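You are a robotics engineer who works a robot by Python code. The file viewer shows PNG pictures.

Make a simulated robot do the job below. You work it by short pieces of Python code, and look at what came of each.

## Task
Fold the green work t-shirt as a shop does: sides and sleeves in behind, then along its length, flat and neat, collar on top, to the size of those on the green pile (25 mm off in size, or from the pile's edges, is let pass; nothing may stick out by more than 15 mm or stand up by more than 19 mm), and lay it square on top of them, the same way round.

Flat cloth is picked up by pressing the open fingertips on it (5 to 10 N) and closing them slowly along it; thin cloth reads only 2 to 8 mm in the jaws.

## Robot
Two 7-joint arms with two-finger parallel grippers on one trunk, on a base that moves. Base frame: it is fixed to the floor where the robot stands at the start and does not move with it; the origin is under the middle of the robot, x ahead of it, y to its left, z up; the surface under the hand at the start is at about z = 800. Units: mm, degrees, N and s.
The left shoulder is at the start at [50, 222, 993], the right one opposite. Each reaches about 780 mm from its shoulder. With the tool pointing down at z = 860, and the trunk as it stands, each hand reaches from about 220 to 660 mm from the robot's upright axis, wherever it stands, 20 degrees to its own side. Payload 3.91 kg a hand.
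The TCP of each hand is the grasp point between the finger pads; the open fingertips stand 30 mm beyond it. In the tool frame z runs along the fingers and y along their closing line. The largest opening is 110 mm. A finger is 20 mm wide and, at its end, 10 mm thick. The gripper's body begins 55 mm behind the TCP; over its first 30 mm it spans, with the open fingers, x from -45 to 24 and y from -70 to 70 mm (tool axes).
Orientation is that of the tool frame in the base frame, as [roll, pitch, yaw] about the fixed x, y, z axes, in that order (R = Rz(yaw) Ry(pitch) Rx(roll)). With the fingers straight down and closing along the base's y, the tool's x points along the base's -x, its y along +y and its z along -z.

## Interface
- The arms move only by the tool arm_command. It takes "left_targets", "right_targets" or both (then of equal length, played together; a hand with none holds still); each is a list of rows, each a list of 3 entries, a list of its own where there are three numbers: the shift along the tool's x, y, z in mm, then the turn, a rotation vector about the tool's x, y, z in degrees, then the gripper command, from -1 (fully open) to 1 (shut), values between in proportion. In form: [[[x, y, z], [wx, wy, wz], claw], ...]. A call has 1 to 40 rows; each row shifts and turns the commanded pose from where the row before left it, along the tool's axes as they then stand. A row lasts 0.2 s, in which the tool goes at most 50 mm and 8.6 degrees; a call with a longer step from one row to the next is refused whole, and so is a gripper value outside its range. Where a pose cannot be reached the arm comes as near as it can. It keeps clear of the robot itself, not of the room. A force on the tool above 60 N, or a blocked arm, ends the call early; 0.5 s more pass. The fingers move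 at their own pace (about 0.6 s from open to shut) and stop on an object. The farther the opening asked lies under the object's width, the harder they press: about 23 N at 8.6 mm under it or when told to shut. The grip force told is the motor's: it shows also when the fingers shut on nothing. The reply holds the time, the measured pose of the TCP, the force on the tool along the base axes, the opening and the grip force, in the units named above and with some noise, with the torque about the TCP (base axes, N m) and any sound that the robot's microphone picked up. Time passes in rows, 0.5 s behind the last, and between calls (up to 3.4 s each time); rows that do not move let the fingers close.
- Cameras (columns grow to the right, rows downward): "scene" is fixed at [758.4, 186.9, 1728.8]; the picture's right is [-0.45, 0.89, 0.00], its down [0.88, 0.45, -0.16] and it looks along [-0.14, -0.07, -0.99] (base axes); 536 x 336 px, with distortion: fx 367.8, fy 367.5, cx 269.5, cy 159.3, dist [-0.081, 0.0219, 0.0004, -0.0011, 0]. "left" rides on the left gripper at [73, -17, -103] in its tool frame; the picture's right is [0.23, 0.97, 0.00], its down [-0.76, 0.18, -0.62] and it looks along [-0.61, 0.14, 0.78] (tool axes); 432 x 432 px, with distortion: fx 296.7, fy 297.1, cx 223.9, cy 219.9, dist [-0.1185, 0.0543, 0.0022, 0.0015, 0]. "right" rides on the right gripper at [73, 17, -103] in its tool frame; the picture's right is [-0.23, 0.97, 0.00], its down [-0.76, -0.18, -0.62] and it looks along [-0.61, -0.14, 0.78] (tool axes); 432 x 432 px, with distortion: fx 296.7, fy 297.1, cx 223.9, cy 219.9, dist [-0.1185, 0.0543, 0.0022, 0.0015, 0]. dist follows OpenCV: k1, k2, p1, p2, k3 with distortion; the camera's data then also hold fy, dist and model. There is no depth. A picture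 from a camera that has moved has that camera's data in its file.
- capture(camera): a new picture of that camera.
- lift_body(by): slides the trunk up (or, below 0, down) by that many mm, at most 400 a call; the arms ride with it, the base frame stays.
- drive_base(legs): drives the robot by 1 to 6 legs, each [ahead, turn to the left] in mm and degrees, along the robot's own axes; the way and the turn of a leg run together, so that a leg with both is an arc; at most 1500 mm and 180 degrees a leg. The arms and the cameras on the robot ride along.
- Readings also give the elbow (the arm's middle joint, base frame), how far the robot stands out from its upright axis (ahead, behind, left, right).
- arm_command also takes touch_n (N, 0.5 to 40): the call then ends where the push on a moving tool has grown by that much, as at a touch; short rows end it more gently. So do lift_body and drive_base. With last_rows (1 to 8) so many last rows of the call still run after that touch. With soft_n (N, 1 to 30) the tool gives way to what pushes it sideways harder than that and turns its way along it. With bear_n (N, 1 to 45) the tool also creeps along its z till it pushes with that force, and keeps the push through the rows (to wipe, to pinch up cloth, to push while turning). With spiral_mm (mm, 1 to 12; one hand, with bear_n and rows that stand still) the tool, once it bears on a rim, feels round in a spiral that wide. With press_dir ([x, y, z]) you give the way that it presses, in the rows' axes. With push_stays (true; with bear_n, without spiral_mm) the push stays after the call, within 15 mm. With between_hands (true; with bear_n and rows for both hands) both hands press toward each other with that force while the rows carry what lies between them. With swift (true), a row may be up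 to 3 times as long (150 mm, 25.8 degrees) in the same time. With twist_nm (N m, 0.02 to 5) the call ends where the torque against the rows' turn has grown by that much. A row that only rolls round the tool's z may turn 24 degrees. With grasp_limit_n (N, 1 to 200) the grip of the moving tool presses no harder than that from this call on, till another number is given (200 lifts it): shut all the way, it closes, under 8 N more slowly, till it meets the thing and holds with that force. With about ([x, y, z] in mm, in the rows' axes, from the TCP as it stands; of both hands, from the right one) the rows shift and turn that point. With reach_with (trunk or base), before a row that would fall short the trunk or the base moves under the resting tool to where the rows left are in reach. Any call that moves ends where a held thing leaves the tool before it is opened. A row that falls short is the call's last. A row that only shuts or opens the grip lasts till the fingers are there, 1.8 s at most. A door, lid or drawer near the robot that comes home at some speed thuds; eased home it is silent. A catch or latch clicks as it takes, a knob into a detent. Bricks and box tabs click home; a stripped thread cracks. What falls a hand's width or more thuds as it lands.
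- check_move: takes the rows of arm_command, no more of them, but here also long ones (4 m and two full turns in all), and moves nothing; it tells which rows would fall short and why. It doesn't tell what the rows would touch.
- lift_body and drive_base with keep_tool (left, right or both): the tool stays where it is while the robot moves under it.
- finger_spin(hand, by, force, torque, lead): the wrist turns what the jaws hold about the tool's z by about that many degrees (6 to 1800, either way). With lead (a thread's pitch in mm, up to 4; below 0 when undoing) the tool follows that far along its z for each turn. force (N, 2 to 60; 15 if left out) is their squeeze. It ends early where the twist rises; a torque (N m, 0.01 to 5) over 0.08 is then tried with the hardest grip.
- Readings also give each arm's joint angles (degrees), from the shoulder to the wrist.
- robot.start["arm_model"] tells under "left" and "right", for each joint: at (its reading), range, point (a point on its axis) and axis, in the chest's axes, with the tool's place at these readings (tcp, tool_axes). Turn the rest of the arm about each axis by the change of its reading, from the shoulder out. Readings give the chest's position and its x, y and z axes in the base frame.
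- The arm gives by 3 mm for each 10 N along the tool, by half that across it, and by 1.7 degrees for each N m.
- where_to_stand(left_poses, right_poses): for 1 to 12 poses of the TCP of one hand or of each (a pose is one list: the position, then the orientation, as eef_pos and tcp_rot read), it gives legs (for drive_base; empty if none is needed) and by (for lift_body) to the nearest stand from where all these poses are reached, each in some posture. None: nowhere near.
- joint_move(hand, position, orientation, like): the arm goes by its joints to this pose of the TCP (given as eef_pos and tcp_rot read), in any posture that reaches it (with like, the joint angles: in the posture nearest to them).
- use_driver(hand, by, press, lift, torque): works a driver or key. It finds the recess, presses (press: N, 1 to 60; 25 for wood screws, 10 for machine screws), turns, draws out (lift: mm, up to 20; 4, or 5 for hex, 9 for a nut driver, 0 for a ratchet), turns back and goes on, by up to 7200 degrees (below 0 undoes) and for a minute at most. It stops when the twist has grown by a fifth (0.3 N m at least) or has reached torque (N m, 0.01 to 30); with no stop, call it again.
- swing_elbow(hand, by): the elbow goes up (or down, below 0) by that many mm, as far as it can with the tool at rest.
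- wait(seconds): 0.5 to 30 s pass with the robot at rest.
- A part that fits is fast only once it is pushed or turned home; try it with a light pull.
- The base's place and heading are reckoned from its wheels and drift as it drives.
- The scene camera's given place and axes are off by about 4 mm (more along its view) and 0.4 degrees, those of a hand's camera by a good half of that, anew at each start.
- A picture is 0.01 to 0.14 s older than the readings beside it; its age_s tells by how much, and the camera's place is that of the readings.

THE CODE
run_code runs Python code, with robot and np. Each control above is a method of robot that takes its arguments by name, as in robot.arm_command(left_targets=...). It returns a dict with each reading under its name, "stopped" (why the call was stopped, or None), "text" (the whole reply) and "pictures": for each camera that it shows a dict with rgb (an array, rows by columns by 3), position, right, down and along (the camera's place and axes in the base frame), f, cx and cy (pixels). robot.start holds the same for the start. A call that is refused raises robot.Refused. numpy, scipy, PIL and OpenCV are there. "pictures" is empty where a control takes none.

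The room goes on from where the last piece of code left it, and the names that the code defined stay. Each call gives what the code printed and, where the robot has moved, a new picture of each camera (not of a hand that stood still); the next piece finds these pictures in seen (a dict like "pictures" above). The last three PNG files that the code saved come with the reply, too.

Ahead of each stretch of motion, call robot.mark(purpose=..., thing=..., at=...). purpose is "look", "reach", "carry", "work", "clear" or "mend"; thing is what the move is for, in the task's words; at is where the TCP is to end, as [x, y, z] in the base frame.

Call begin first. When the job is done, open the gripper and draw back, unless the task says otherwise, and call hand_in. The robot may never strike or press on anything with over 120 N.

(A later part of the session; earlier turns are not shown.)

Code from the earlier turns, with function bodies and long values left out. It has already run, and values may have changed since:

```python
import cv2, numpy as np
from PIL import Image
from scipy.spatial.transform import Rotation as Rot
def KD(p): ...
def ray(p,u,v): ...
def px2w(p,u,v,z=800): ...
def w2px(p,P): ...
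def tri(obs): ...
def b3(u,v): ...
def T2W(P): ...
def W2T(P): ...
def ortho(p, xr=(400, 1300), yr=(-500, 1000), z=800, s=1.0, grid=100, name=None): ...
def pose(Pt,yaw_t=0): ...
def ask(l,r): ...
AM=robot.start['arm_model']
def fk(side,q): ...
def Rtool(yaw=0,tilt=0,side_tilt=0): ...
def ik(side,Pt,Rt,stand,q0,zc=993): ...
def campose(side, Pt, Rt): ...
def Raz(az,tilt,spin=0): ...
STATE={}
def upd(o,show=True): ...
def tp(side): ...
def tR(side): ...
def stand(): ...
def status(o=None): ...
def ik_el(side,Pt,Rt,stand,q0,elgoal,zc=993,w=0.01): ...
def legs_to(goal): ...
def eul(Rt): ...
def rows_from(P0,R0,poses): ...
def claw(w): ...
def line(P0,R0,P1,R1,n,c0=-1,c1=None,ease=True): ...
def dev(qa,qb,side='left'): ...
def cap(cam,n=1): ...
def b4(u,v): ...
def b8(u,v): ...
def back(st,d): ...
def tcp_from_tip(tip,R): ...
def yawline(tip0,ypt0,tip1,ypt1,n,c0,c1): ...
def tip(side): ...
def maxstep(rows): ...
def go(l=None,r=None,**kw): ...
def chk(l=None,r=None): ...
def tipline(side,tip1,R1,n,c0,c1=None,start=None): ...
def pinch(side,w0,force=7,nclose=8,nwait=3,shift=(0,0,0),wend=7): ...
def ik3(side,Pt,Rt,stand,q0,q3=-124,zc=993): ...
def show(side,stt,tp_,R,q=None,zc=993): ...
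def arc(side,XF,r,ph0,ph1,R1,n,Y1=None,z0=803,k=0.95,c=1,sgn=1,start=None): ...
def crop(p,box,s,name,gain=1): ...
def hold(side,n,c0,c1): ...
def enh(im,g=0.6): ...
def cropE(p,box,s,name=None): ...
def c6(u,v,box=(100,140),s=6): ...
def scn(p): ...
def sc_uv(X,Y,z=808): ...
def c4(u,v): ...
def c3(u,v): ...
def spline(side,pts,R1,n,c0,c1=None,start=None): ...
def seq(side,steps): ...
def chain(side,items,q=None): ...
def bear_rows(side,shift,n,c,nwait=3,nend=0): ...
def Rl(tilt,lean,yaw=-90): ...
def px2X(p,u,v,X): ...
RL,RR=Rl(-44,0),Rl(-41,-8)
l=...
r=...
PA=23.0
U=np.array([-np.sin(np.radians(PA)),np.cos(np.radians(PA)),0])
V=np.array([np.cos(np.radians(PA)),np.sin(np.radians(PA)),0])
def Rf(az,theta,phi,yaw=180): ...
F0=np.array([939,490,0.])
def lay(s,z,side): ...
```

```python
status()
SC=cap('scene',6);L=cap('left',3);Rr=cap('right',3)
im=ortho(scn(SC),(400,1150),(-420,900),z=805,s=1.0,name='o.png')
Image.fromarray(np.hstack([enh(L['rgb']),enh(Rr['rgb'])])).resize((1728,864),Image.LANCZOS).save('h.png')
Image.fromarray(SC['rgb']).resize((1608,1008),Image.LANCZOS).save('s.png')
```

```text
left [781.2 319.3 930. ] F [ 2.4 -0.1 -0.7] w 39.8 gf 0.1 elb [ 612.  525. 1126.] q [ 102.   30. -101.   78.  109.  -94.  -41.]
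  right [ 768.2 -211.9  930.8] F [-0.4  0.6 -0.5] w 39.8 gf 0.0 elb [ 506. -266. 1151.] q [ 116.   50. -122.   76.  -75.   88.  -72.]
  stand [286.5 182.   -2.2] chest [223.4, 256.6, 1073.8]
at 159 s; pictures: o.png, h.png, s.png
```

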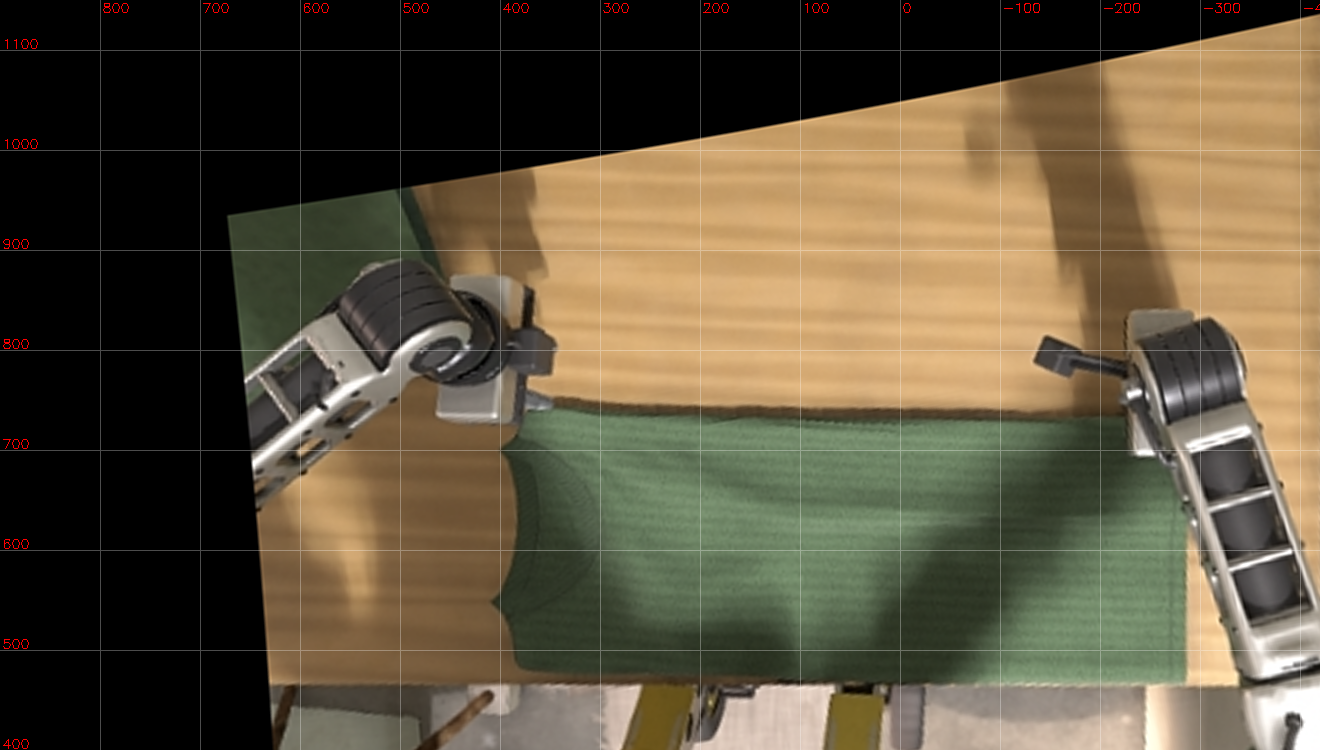

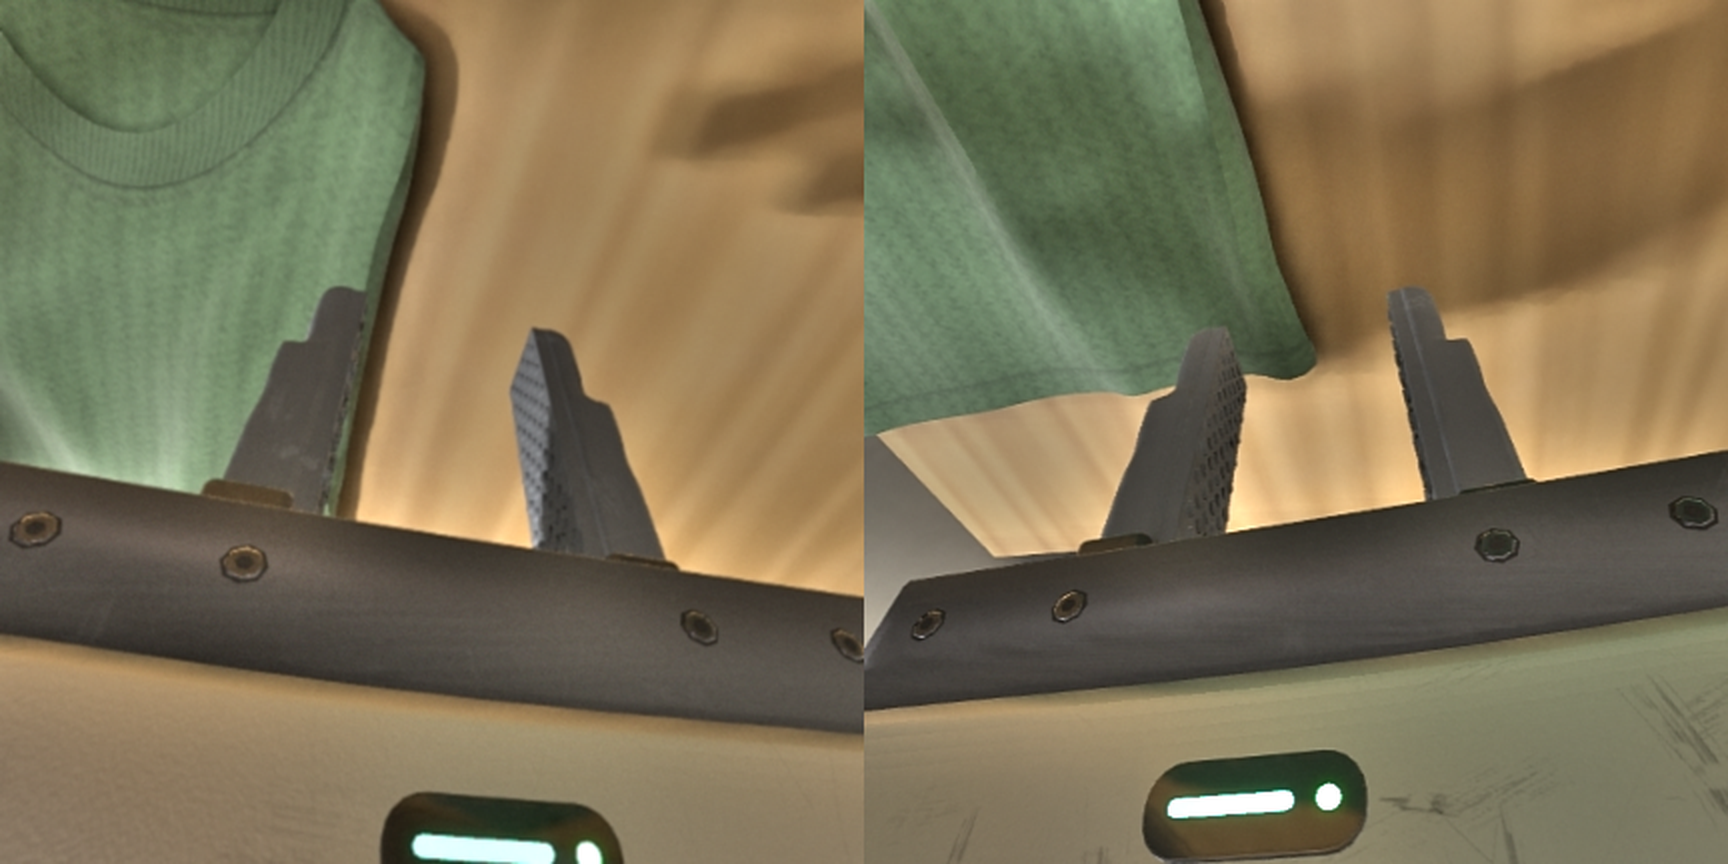

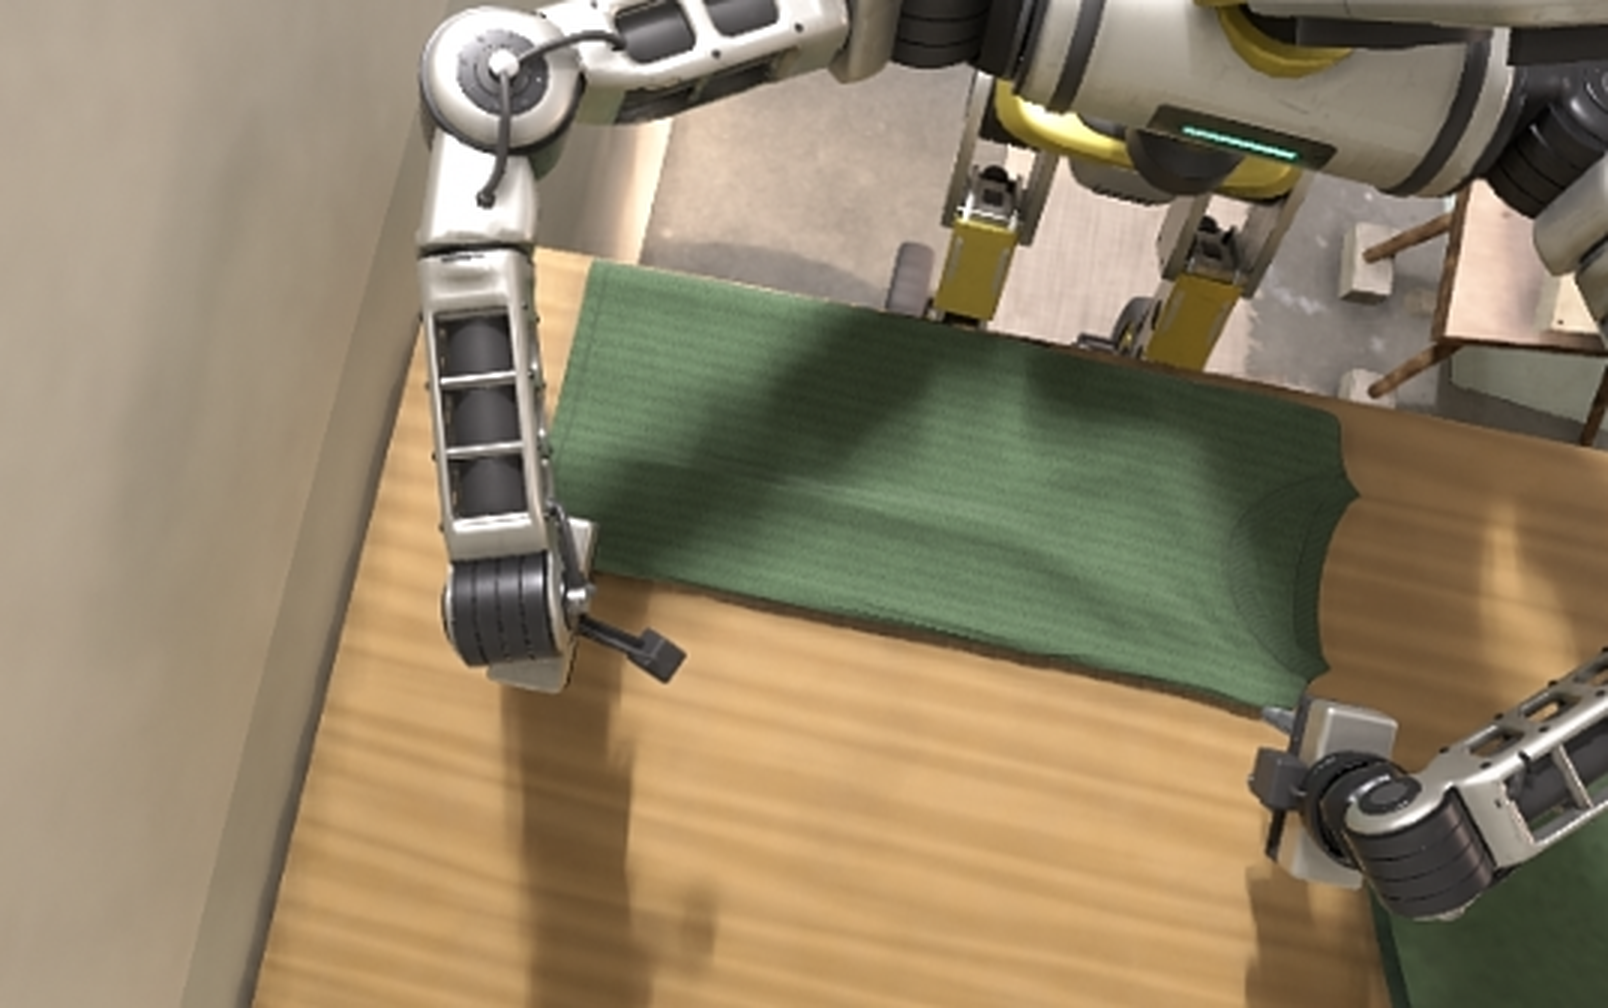

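```python
def arc(st,d,a):
    h=np.radians(st[2]);ar=np.radians(a)
    ch=d if abs(a)<1e-6 else d*np.sin(ar/2)/(ar/2)
    return (st[0]+ch*np.cos(h+ar/2),st[1]+ch*np.sin(h+ar/2),st[2]+a)
def ride(P,R,s0,s1):
    M=Rot.from_euler('z',s1[2]-s0[2],degrees=True).as_matrix()
    return M@(np.array(P,float)-[s0[0],s0[1],0])+[s1[0],s1[1],0],M@R
s0=stand();s1=arc(s0,-170,-28);print(s1)
Rp=Rf(0,0,30)
pre={}
for sd,X in(('left',703),('right',497)):
    P,R=ride([X,44,900],Rp,s1,s0);pre[sd]=(P,R);print(sd,P.round())
    s2=(345,490,22);s3=(345,490,-26)
    chain(sd,[(s0,1073,tip(sd).round().tolist(),tR(sd)),(s0,1073,P.round().tolist(),R),(s1,1073,[X,44,808],Rp),(s1,1073,[X,44,1050],Rp),(s1,1130,[X,44,1175],Rp),
      (s2,1130,lay(385,1175,sd),Rf(PA,0,30)),(s2,1130,lay(230,1030,sd),Rf(PA,15,30)),(s2,1130,lay(160,950,sd),Rf(PA,25,30)),(s3,1130,lay(160,950,sd),Rf(PA,25,30)),(s3,1050,lay(80,870,sd),Rf(PA,40,30)),(s3,1050,lay(28,850,sd),Rf(PA,45,30))])
print(AM['left']['range'],AM['right']['range'])
```

```text
(np.float64(124.82261246811137), np.float64(228.96703848866593), -30.2)
left [884. 290. 900.]
  l [286. 182.  -2.] 1073 [776.0, 319.0, 900.0] [ 109.   28. -112.   79.  116.  -88.  -43.] 0.0 [ 608.  517. 1154.]
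  l [286. 182.  -2.] 1073 [884.0, 290.0, 900.0] [ 107.   19. -112.   81.   78.  -77.  -86.] 0.0 [ 625.  470. 1149.]
  l [125. 229. -30.] 1073 [703, 44, 808] [  95.   18. -112.   79.   67.  -73.  -81.] 0.0 [ 567.  317. 1090.]
  l [125. 229. -30.] 1073 [703, 44, 1050] [ 123.   15. -112.   71.   95.  -85.  -99.] 0.0 [ 525.  324. 1228.]
  l [125. 229. -30.] 1130 [703, 44, 1175] [ 129.   11. -112.   60.  100.  -90. -108.] 0.0 [ 503.  312. 1310.]
  l [345 490  22] 1130 [883.0, 885.0, 1175.0] [ 125.   18. -112.   52.  106.  -78. -147.] 0.0 [ 505.  872. 1291.]
  l [345 490  22] 1130 [944.0, 742.0, 1030.0] [ 108.  -10. -112.   40.   88.  -78. -133.] 0.0 [ 592.  755. 1213.]
  l [345 490  22] 1130 [971.0, 678.0, 950.0] [  89.  -20.  -90.   32.   51.  -83. -133.] 28.8 [ 606.  705. 1125.]
  l [345 490 -26] 1130 [971.0, 678.0, 950.0] [ 105.   56. -112.   94.   65. -100. -102.] 0.0 [ 750.  803. 1170.]
  l [345 490 -26] 1050 [1003.0, 604.0, 870.0] [  98.   31. -112.   66.   66. -108. -112.] 0.0 [ 784.  676. 1078.]
  l [345 490 -26] 1050 [1023.0, 556.0, 850.0] [  90.   14. -112.   39.   64. -106. -122.] 0.0 [ 775.  589. 1045.]
right [702. 193. 900.]
  r [286. 182.  -2.] 1073 [766.0, -214.0, 901.0] [ 110.   52. -112.   77.  -80.   93.  -71.] 0.0 [ 507. -273. 1132.]
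  r [286. 182.  -2.] 1073 [702.0, 193.0, 900.0] [ 117.   18. -112.  119. -105.   57.   77.] 0.0 [ 586. -127. 1196.]
  r [125. 229. -30.] 1073 [497, 44, 808] [  97.   18. -112.  117. -125.   61.   81.] 0.0 [ 267. -198. 1101.]
  r [125. 229. -30.] 1073 [497, 44, 1050] [ 142.   18. -112.  109.  -68.   56.   55.] 0.0 [ 176. -144. 1297.]
  r [125. 229. -30.] 1130 [497, 44, 1175] [ 150.   17. -112.  100.  -55.   62.   44.] 0.0 [ 153. -125. 1377.]
  r [345 490  22] 1130 [694.0, 804.0, 1175.0] [ 145.  -20. -112.   59.  -53.   78.   70.] 0.0 [ 581.  473. 1351.]
  r [345 490  22] 1130 [754.0, 661.0, 1030.0] [ 128.   22. -112.  116.  -93.   56.  100.] 0.0 [ 721.  301. 1297.]
  r [345 490  22] 1130 [782.0, 597.0, 950.0] [ 108.   44. -112.  127. -118.   50.  101.] 0.0 [ 748.  202. 1194.]
  r [345 490 -26] 1130 [782.0, 597.0, 950.0] [ 112.  -17. -112.   81.  -68.   29.   50.] 0.0 [ 574.  249. 1227.]
  r [345 490 -26] 1050 [813.0, 523.0, 870.0] [ 102.   -3. -112.   79.  -39.   29.   14.] 0.0 [ 569.  170. 1104.]
  r [345 490 -26] 1050 [833.0, 476.0, 850.0] [  96.    2. -112.   72.  -28.   35.   -2.] 0.0 [ 563.  145. 1073.]
[[-66.0, 170.0], [-23.0, 147.0], [-147.0, 147.0], [2.0, 144.0], [-164.0, 164.0], [-115.0, 115.0], [-172.0, 172.0]] [[-66.0, 170.0], [-23.0, 147.0], [-147.0, 147.0], [2.0, 144.0], [-164.0, 164.0], [-115.0, 115.0], [-172.0, 172.0]]
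at 159 s; pictures: none, as the robot has not moved
```

```python
l=tipline('left',pre['left'][0]+[0,0,20],pre['left'][1],13,claw(40),claw(80))
r=tipline('right',pre['right'][0]+[0,0,20],pre['right'][1],13,claw(40),claw(80))
if chk(l,r):
    robot.mark(purpose='reach',thing='green t-shirt, middle of its length',at=T2W([484,44,832]).round().tolist())
    go(l,r)
    L1=cap('left',3);R1=cap('right',3)
    Image.fromarray(np.hstack([enh(L1['rgb']),enh(R1['rgb'])])).resize((1728,864),Image.LANCZOS).save('h.png')
```

```text
L (np.float64(9.3), np.float64(6.82))
R (np.float64(39.0), np.float64(6.91))
every row is in reach
stopped: None t 163.2
  left [870.7 283.1 944.8] F [ 2.3  0.7 -0.5] w 79.6 gf 0.0 elb [ 625.  472. 1150.] q [ 107.   19. -108.   80.   78.  -81.  -88.]
  right [689.3 186.9 945.1] F [-1.4  0.7  1.2] w 80.0 gf 0.0 elb [ 570. -119. 1227.] q [ 124.   17. -115.  118.  -98.   52.   75.]
  stand [286.5 182.   -2.2] chest [223.0, 256.5, 1072.8]
at 163 s; pictures: scene, right, left, h.png
```

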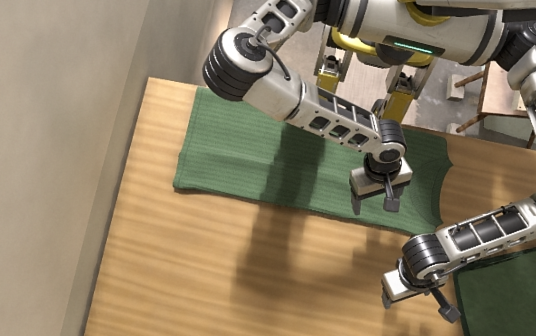

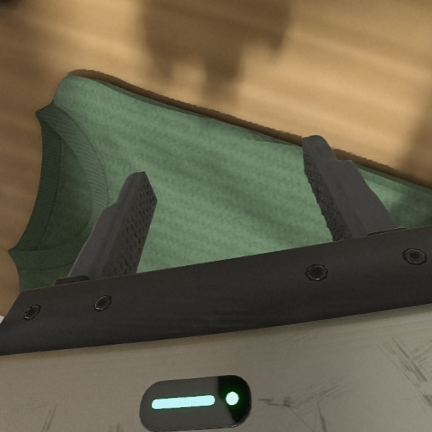

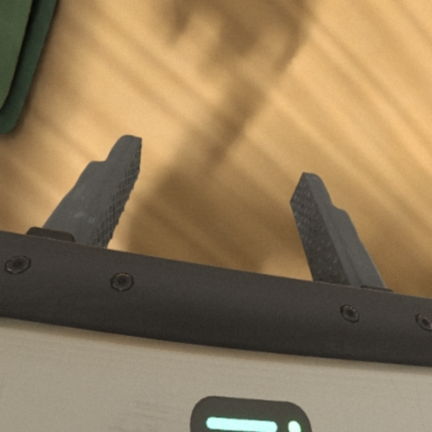

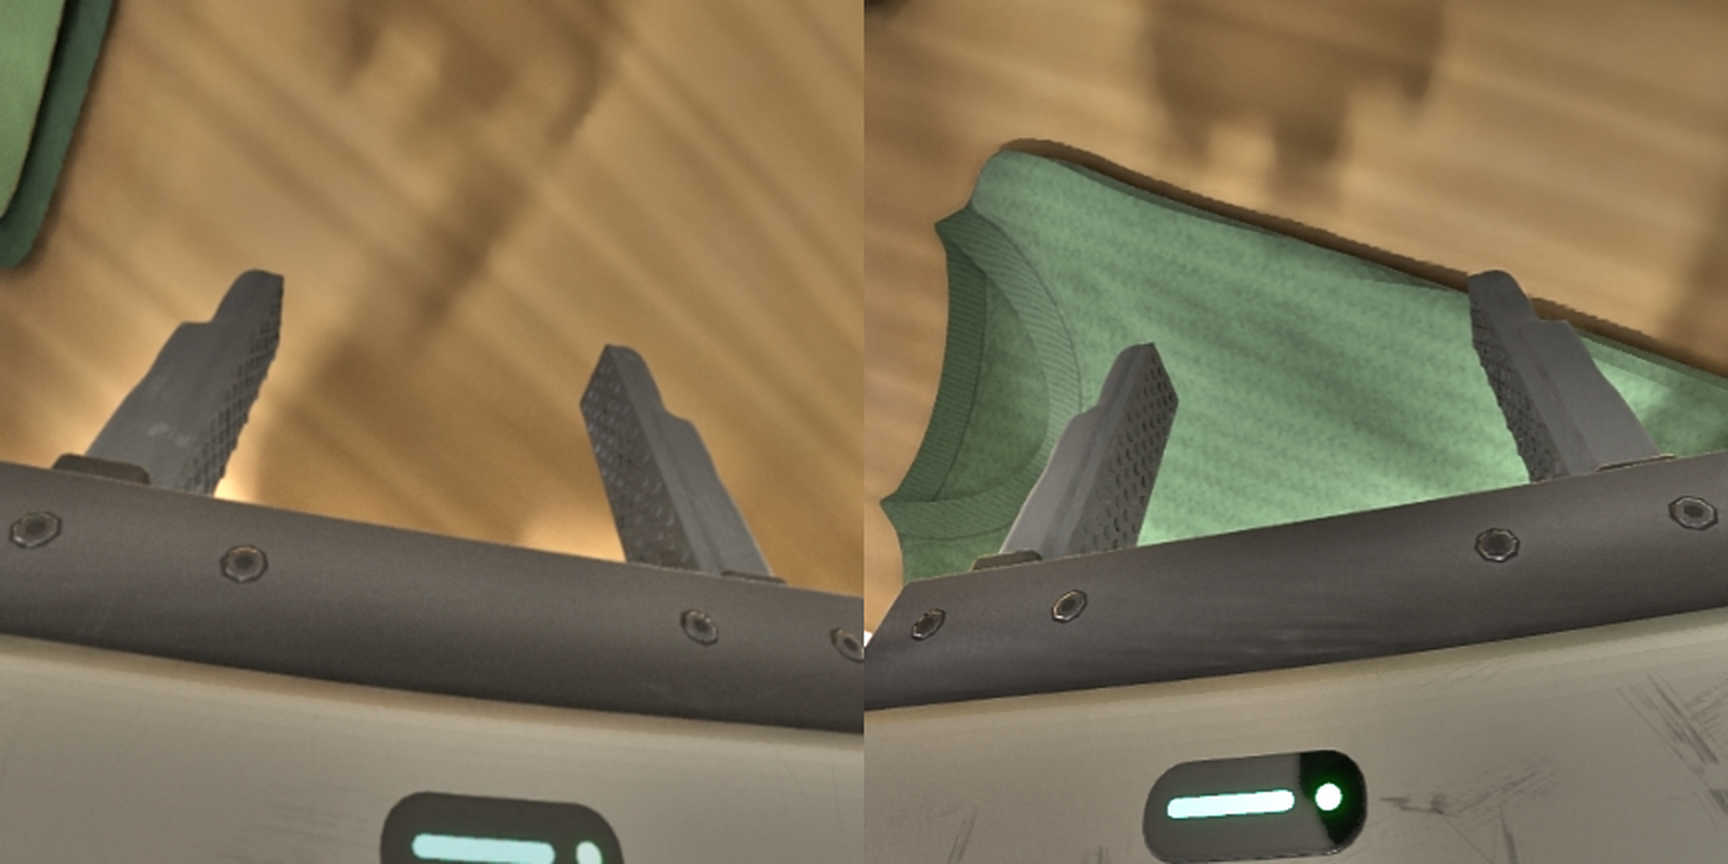

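```python
def sweep(pa,pb,xr,yr,zs,s=1.0,win=9):
    cs=[]
    def hp(im):
        g=np.log(im.astype(np.float32).mean(2)+4);return cv2.GaussianBlur(g,(0,0),0.8*s)-cv2.GaussianBlur(g,(0,0),4*s)
    for z in zs:
        a=hp(ortho(pa,xr,yr,z,s,0));b=hp(ortho(pb,xr,yr,z,s,0))
        a=np.clip(a,-.04,.04);b=np.clip(b,-.04,.04)
        G=lambda x:cv2.GaussianBlur(x,(0,0),win*s)
        cs.append(G(a*b)/np.sqrt(G(a*a)*G(b*b)+1e-12))
    cs=np.array(cs);return np.array(zs)[cs.argmax(0)],cs.max(0)
def hmap(pa,pb,xr,yr,zs,s=1.5,win=9,th=0.3,step=25,name='hm.png'):
    Z,C=sweep(pa,pb,xr,yr,zs,s,win)
    col=cv2.applyColorMap(((Z-zs[0])/(zs[-1]-zs[0])*255).astype(np.uint8),cv2.COLORMAP_JET)[...,::-1].copy();col[C<th]=0
    a=ortho(pa,xr,yr,np.median(Z[C>th]) if (C>th).any() else zs[0],s,50);b=ortho(pb,xr,yr,np.median(Z[C>th]) if (C>th).any() else zs[0],s,50)
    for x in range(xr[0]+step//2,xr[1],step):
        for y in range(yr[0]+step//2,yr[1],step):
            r=int((xr[1]-x)*s);c=int((yr[1]-y)*s)
            if C[r,c]>th: cv2.putText(col,str(int(Z[r,c]-800)),(c-8,r+4),0,.4,(0,0,0),1)
    Image.fromarray(np.hstack([a,b,col])).save(name);return Z,C
Z,C=hmap(L,R1,(520,780),(120,420),np.arange(795,840,1.),s=1.8)
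SC=cap('scene',4);im=ortho(scn(SC),(400,1000),(-400,700),z=805,s=1.2,name='o.png')
```

```text
at 163 s; pictures: hm.png, o.png
```

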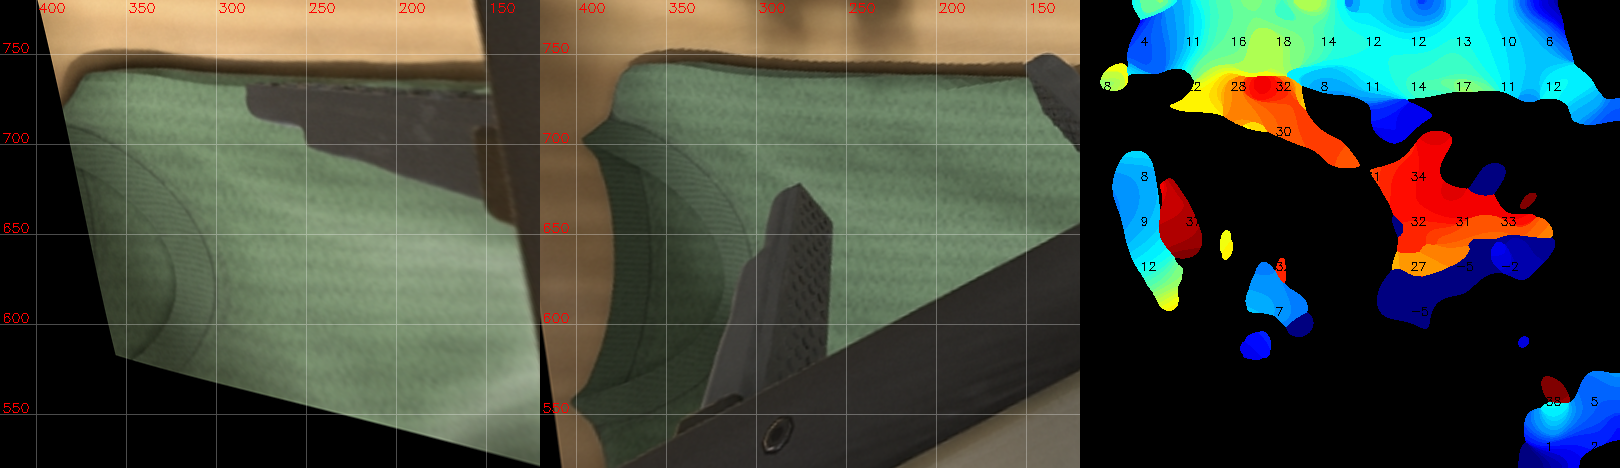

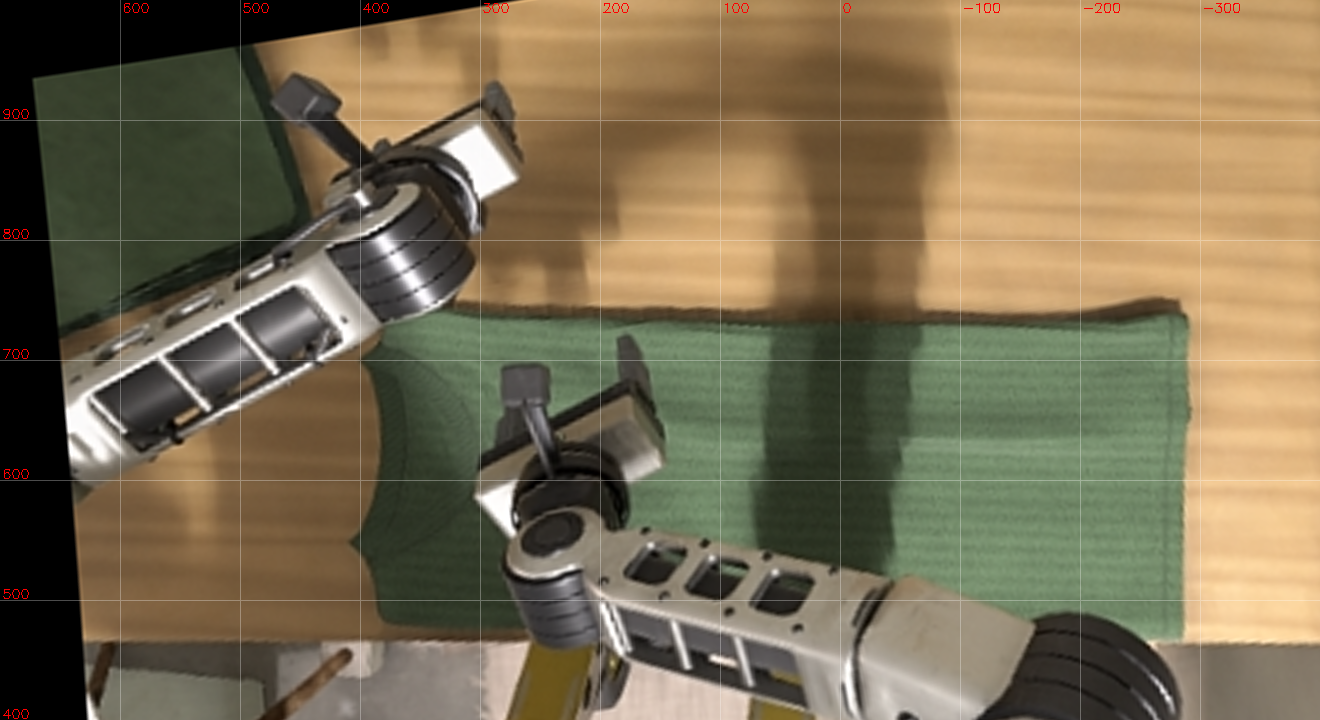

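```python
robot.mark(purpose='reach',thing='green t-shirt, middle of its length',at=T2W([484,44,832]).round().tolist())
o=upd(robot.drive_base(legs=[[-170,-28]]))
print(tip('left').round(1),tip('right').round(1))
SC=cap('scene',6);L2=cap('left',4);R2=cap('right',4)
im=ortho(scn(SC),(400,1000),(-400,700),z=805,s=1.2,name='o.png')
a=ortho(L2,(420,800),(-320,430),z=808,s=1.5,grid=50);b=ortho(R2,(420,800),(-320,430),z=805,s=1.5,grid=50)
Image.fromarray(np.vstack([a,b])).save('h.png')
```

```text
stopped: None t 165.2
  left [682.5  30.9 945. ] F [ 3.1 -0.6  0.4] w 79.6 gf 0.0 elb [ 561.  317. 1150.] q [ 107.   19. -108.   80.   78.  -80.  -88.]
  right [476.8  35.1 945. ] F [-1.1  2.8  1.1] w 80.0 gf 0.0 elb [ 224. -173. 1226.] q [ 124.   17. -115.  118.  -98.   52.   75.]
  stand [125.3 227.8 -31.6] chest [54.6, 256.1, 1072.8]
[697.5  30.6 919. ] [491.7  34.7 918.9]
at 165 s; pictures: scene, right, left, o.png, h.png
```

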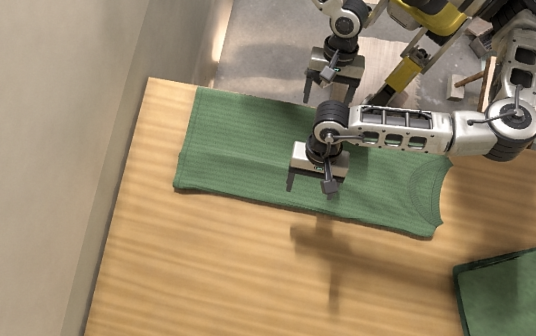

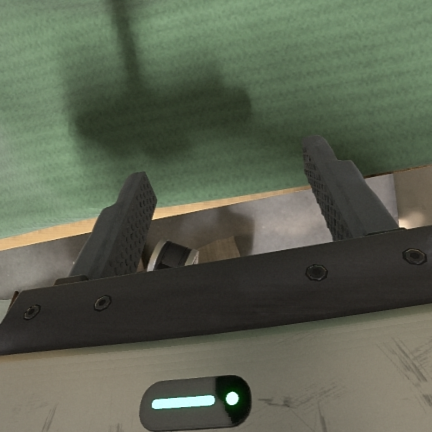

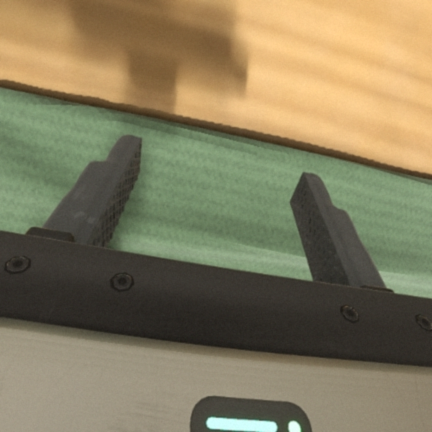

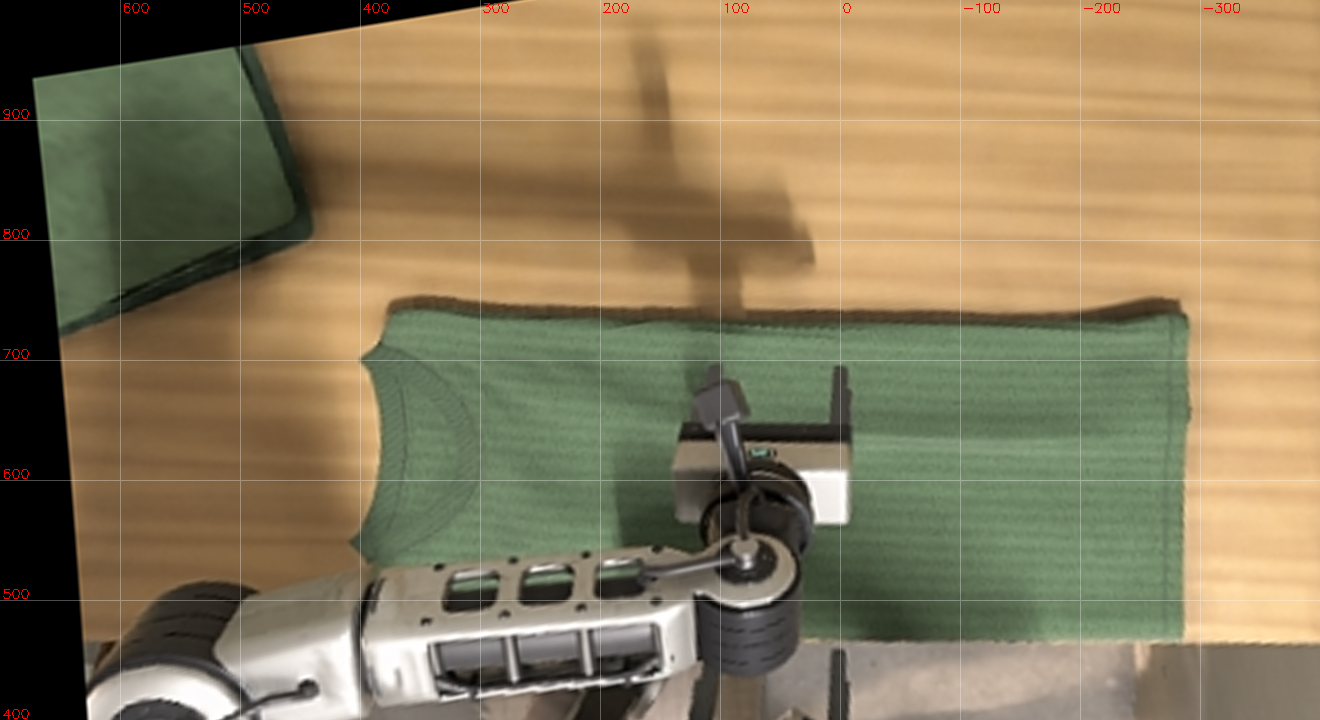

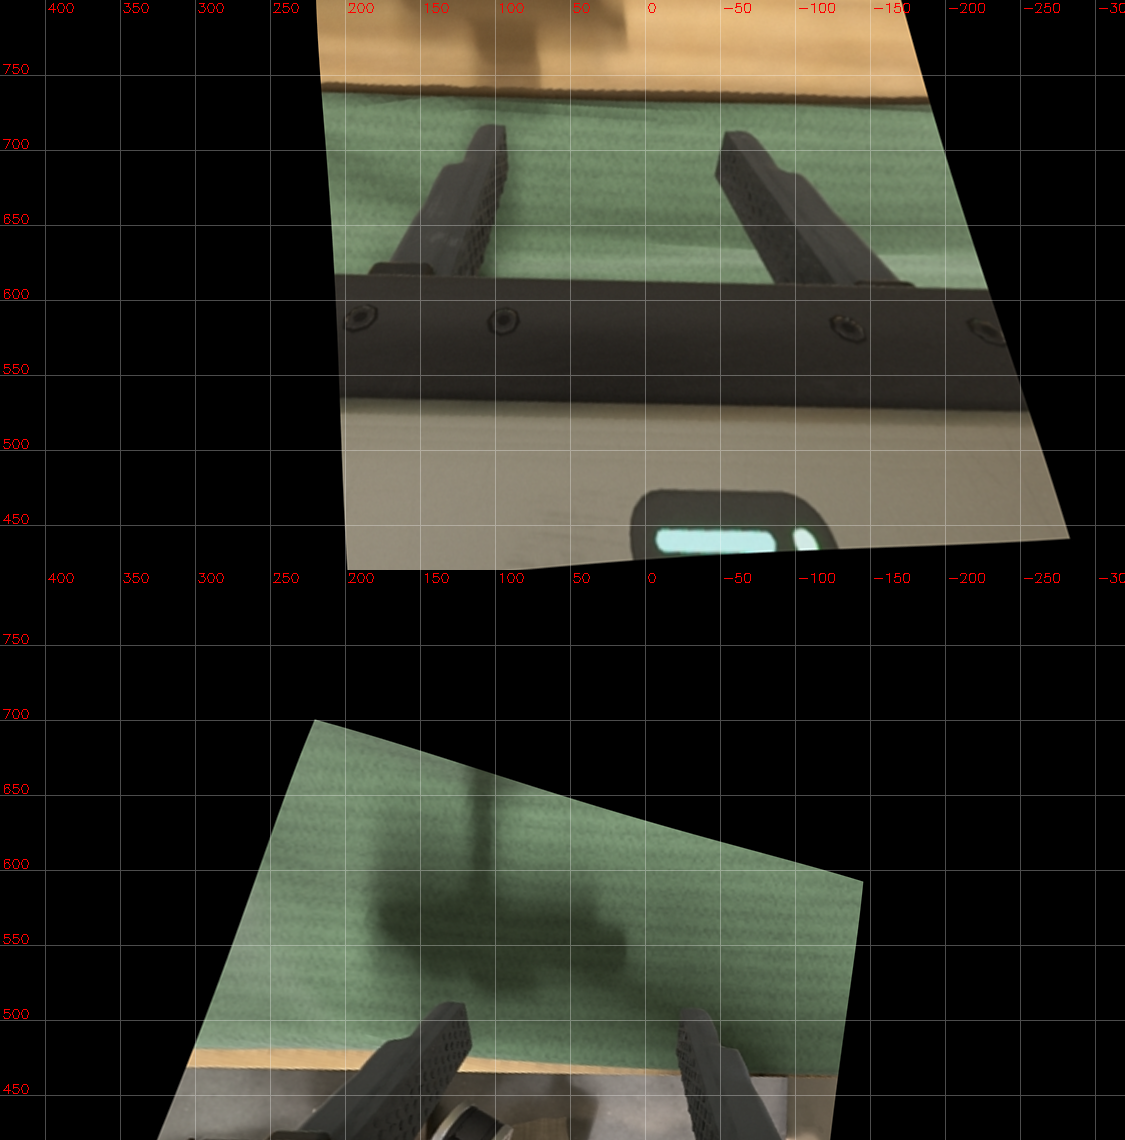

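```python
def regshow(SC,sides=('left','right'),name='o.png',s=5,half=(60,80)):
    ims=[]
    for sd in sides:
        t=tip(sd);R=tR(sd);w=STATE[sd+'_width']
        xr=(int(t[0])-half[0],int(t[0])+half[0]);yr=(int(t[1])-half[1],int(t[1])+half[1])
        p=scn(SC);im=ortho(p,xr,yr,z=t[2],s=s,grid=20)
        for sg in(-1,1):
            cs=[t+R[:,0]*a+R[:,1]*sg*(w/2+b) for a,b in((10,0),(10,10),(-10,10),(-10,0))]
            pts=[]
            for c in cs:
                uv=w2px(p,T2W(c).reshape(1,3))[0];q=W2T(px2w(p,uv[0],uv[1],t[2]))
                pts.append([(yr[1]-q[1])*s,(xr[1]-q[0])*s])
            cv2.polylines(im,[np.array(pts).round().astype(np.int32)],True,(255,0,0),1)
        ims.append(im)
    Image.fromarray(np.hstack(ims)).save(name)
regshow(SC)
im=ortho(scn(SC),(440,780),(-320,440),z=808,s=2.2,grid=50,name='o2.png')
```

```text
at 165 s; pictures: o.png, o2.png
```

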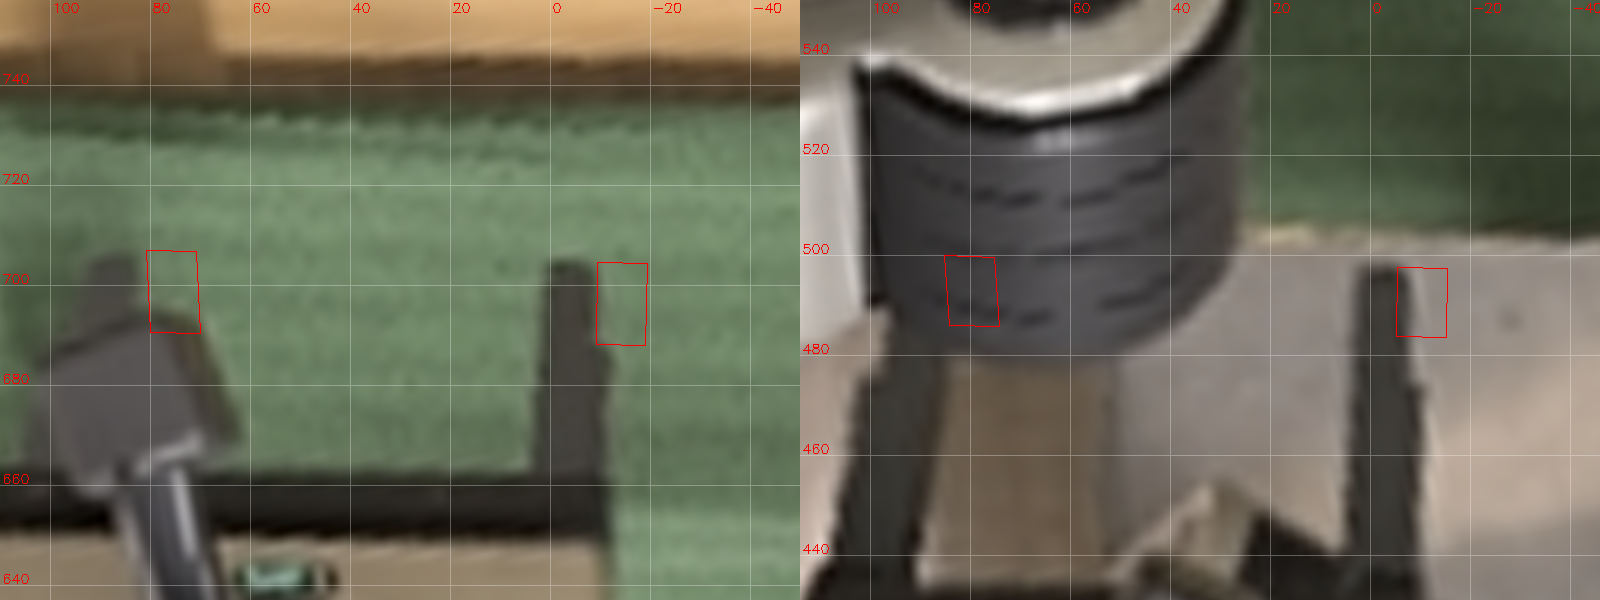

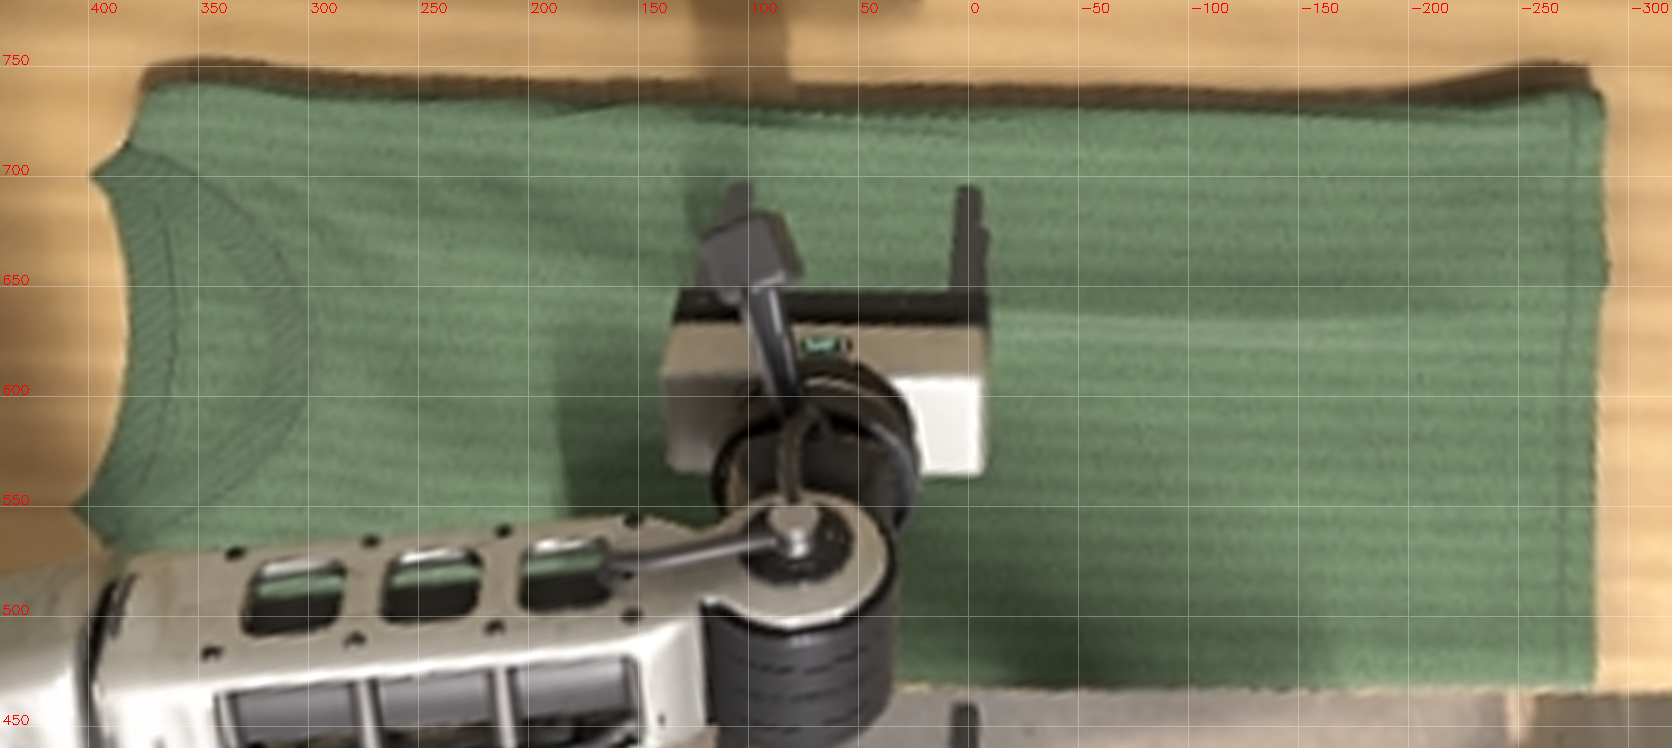

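```python
OFF=np.array([-9.,-10,0])
Rp=Rf(-1.6,0,30)
l=tipline('left',[713,31,816],Rp,6,claw(80));r=tipline('right',[508,37,815],Rp,6,claw(80))
if chk(l,r):
    robot.mark(purpose='reach',thing='green t-shirt, middle of its length',at=T2W([493,37,836]).round().tolist())
    go(l,r)
    def pinch2(w0,force=9,nclose=10,nwait=5):
        d=tR('left').T@np.array([0,0,-1.])
        rows=[[[0,0,0],[0,0,0],claw(w0)] for _ in range(nwait)]+[[[0,0,0],[0,0,0],claw(w0*(1-(i+1)/nclose))] for i in range(nclose)]+[[[0,0,0],[0,0,0],1]]*2
        o=robot.arm_command(left_targets=rows,right_targets=rows,bear_n=force,press_dir=d.round(4).tolist());upd(o);print(tip('left').round(1),tip('right').round(1));return o
    o=pinch2(80);print(o['text'][:600])
    SC=cap('scene',4);L3=cap('left',3);R3=cap('right',3)
    im=ortho(scn(SC),(420,800),(-320,440),z=808,s=2,grid=50,name='o2.png')
    Image.fromarray(np.hstack([enh(L3['rgb']),enh(R3['rgb'])])).resize((1728,864),Image.LANCZOS).save('h.png')
```

```text
L (np.float64(21.2), np.float64(0.04))
R (np.float64(21.4), np.float64(0.07))
every row is in reach
stopped: None t 166.9
  left [697.9  30.9 841.5] F [ 1.6 -1.7  1.2] w 79.6 gf 0.0 elb [ 567.  305. 1094.] q [  96.   18. -113.   75.   70.  -72.  -85.]
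  right [492.6  37.8 840.8] F [-0.6  1.8  0.7] w 80.0 gf 0.1 elb [ 270. -165. 1164.] q [ 110.   11. -123.  113. -118.   48.   87.]
  stand [124.9 227.9 -31.6] chest [54.2, 256.2, 1072.5]
stopped: None t 171.1
  left [697.2  31.5 834.6] F [ 2.3 -0.3  9.7] w 8.2 gf 14.9 elb [ 567.  306. 1089.] q [  95.   18. -113.   76.   68.  -71.  -84.]
  right [492.8  37.3 835.3] F [-0.9  2.   8.2] w 8.6 gf 23.1 elb [ 271. -166. 1156.] q [ 109.   11. -123.  113. -121.   49.   89.]
  stand [125.  228.  -31.6] chest [53.1, 256.4, 1072.5]
[712.3  31.1 808.7] [508.1  36.8 809.5]
time_s: 171.1
left_eef_pos: [660.7, 224.8, 834.6]
left_tcp_rot: [179.8, -30.3, 14.9]
left_wrist_force: [2.3, 0.4, 9.7]
left_mean force: [2.45, -0.92, 7.29]
left_moment: [0.37, 0.24, 0.08]
left_width: 8.2
left_finger_force: 14.9
left_joint angles: [94.9, 17.8, -112.7, 75.5, 68.3, -70.9, -84.0]
left_elbow: [459.0, 452.0, 1089.0]
right_eef_pos: [462.8, 173.3, 835.3]
right_tcp_rot: [179.9, -30.8, 14.5]
right_wrist_force: [-1.4, 1.7, 8.2]
right_mean force: [-2.15, 1.33, 7.88]
right_moment: [-0.02, -0.08, -0.1]
right_width: 8.6
right_finger_force: 23.1
right_joint angles: [108.6, 10.8, -123.3, 113.3
at 171 s; pictures: scene, right, left, o2.png, h.png
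```

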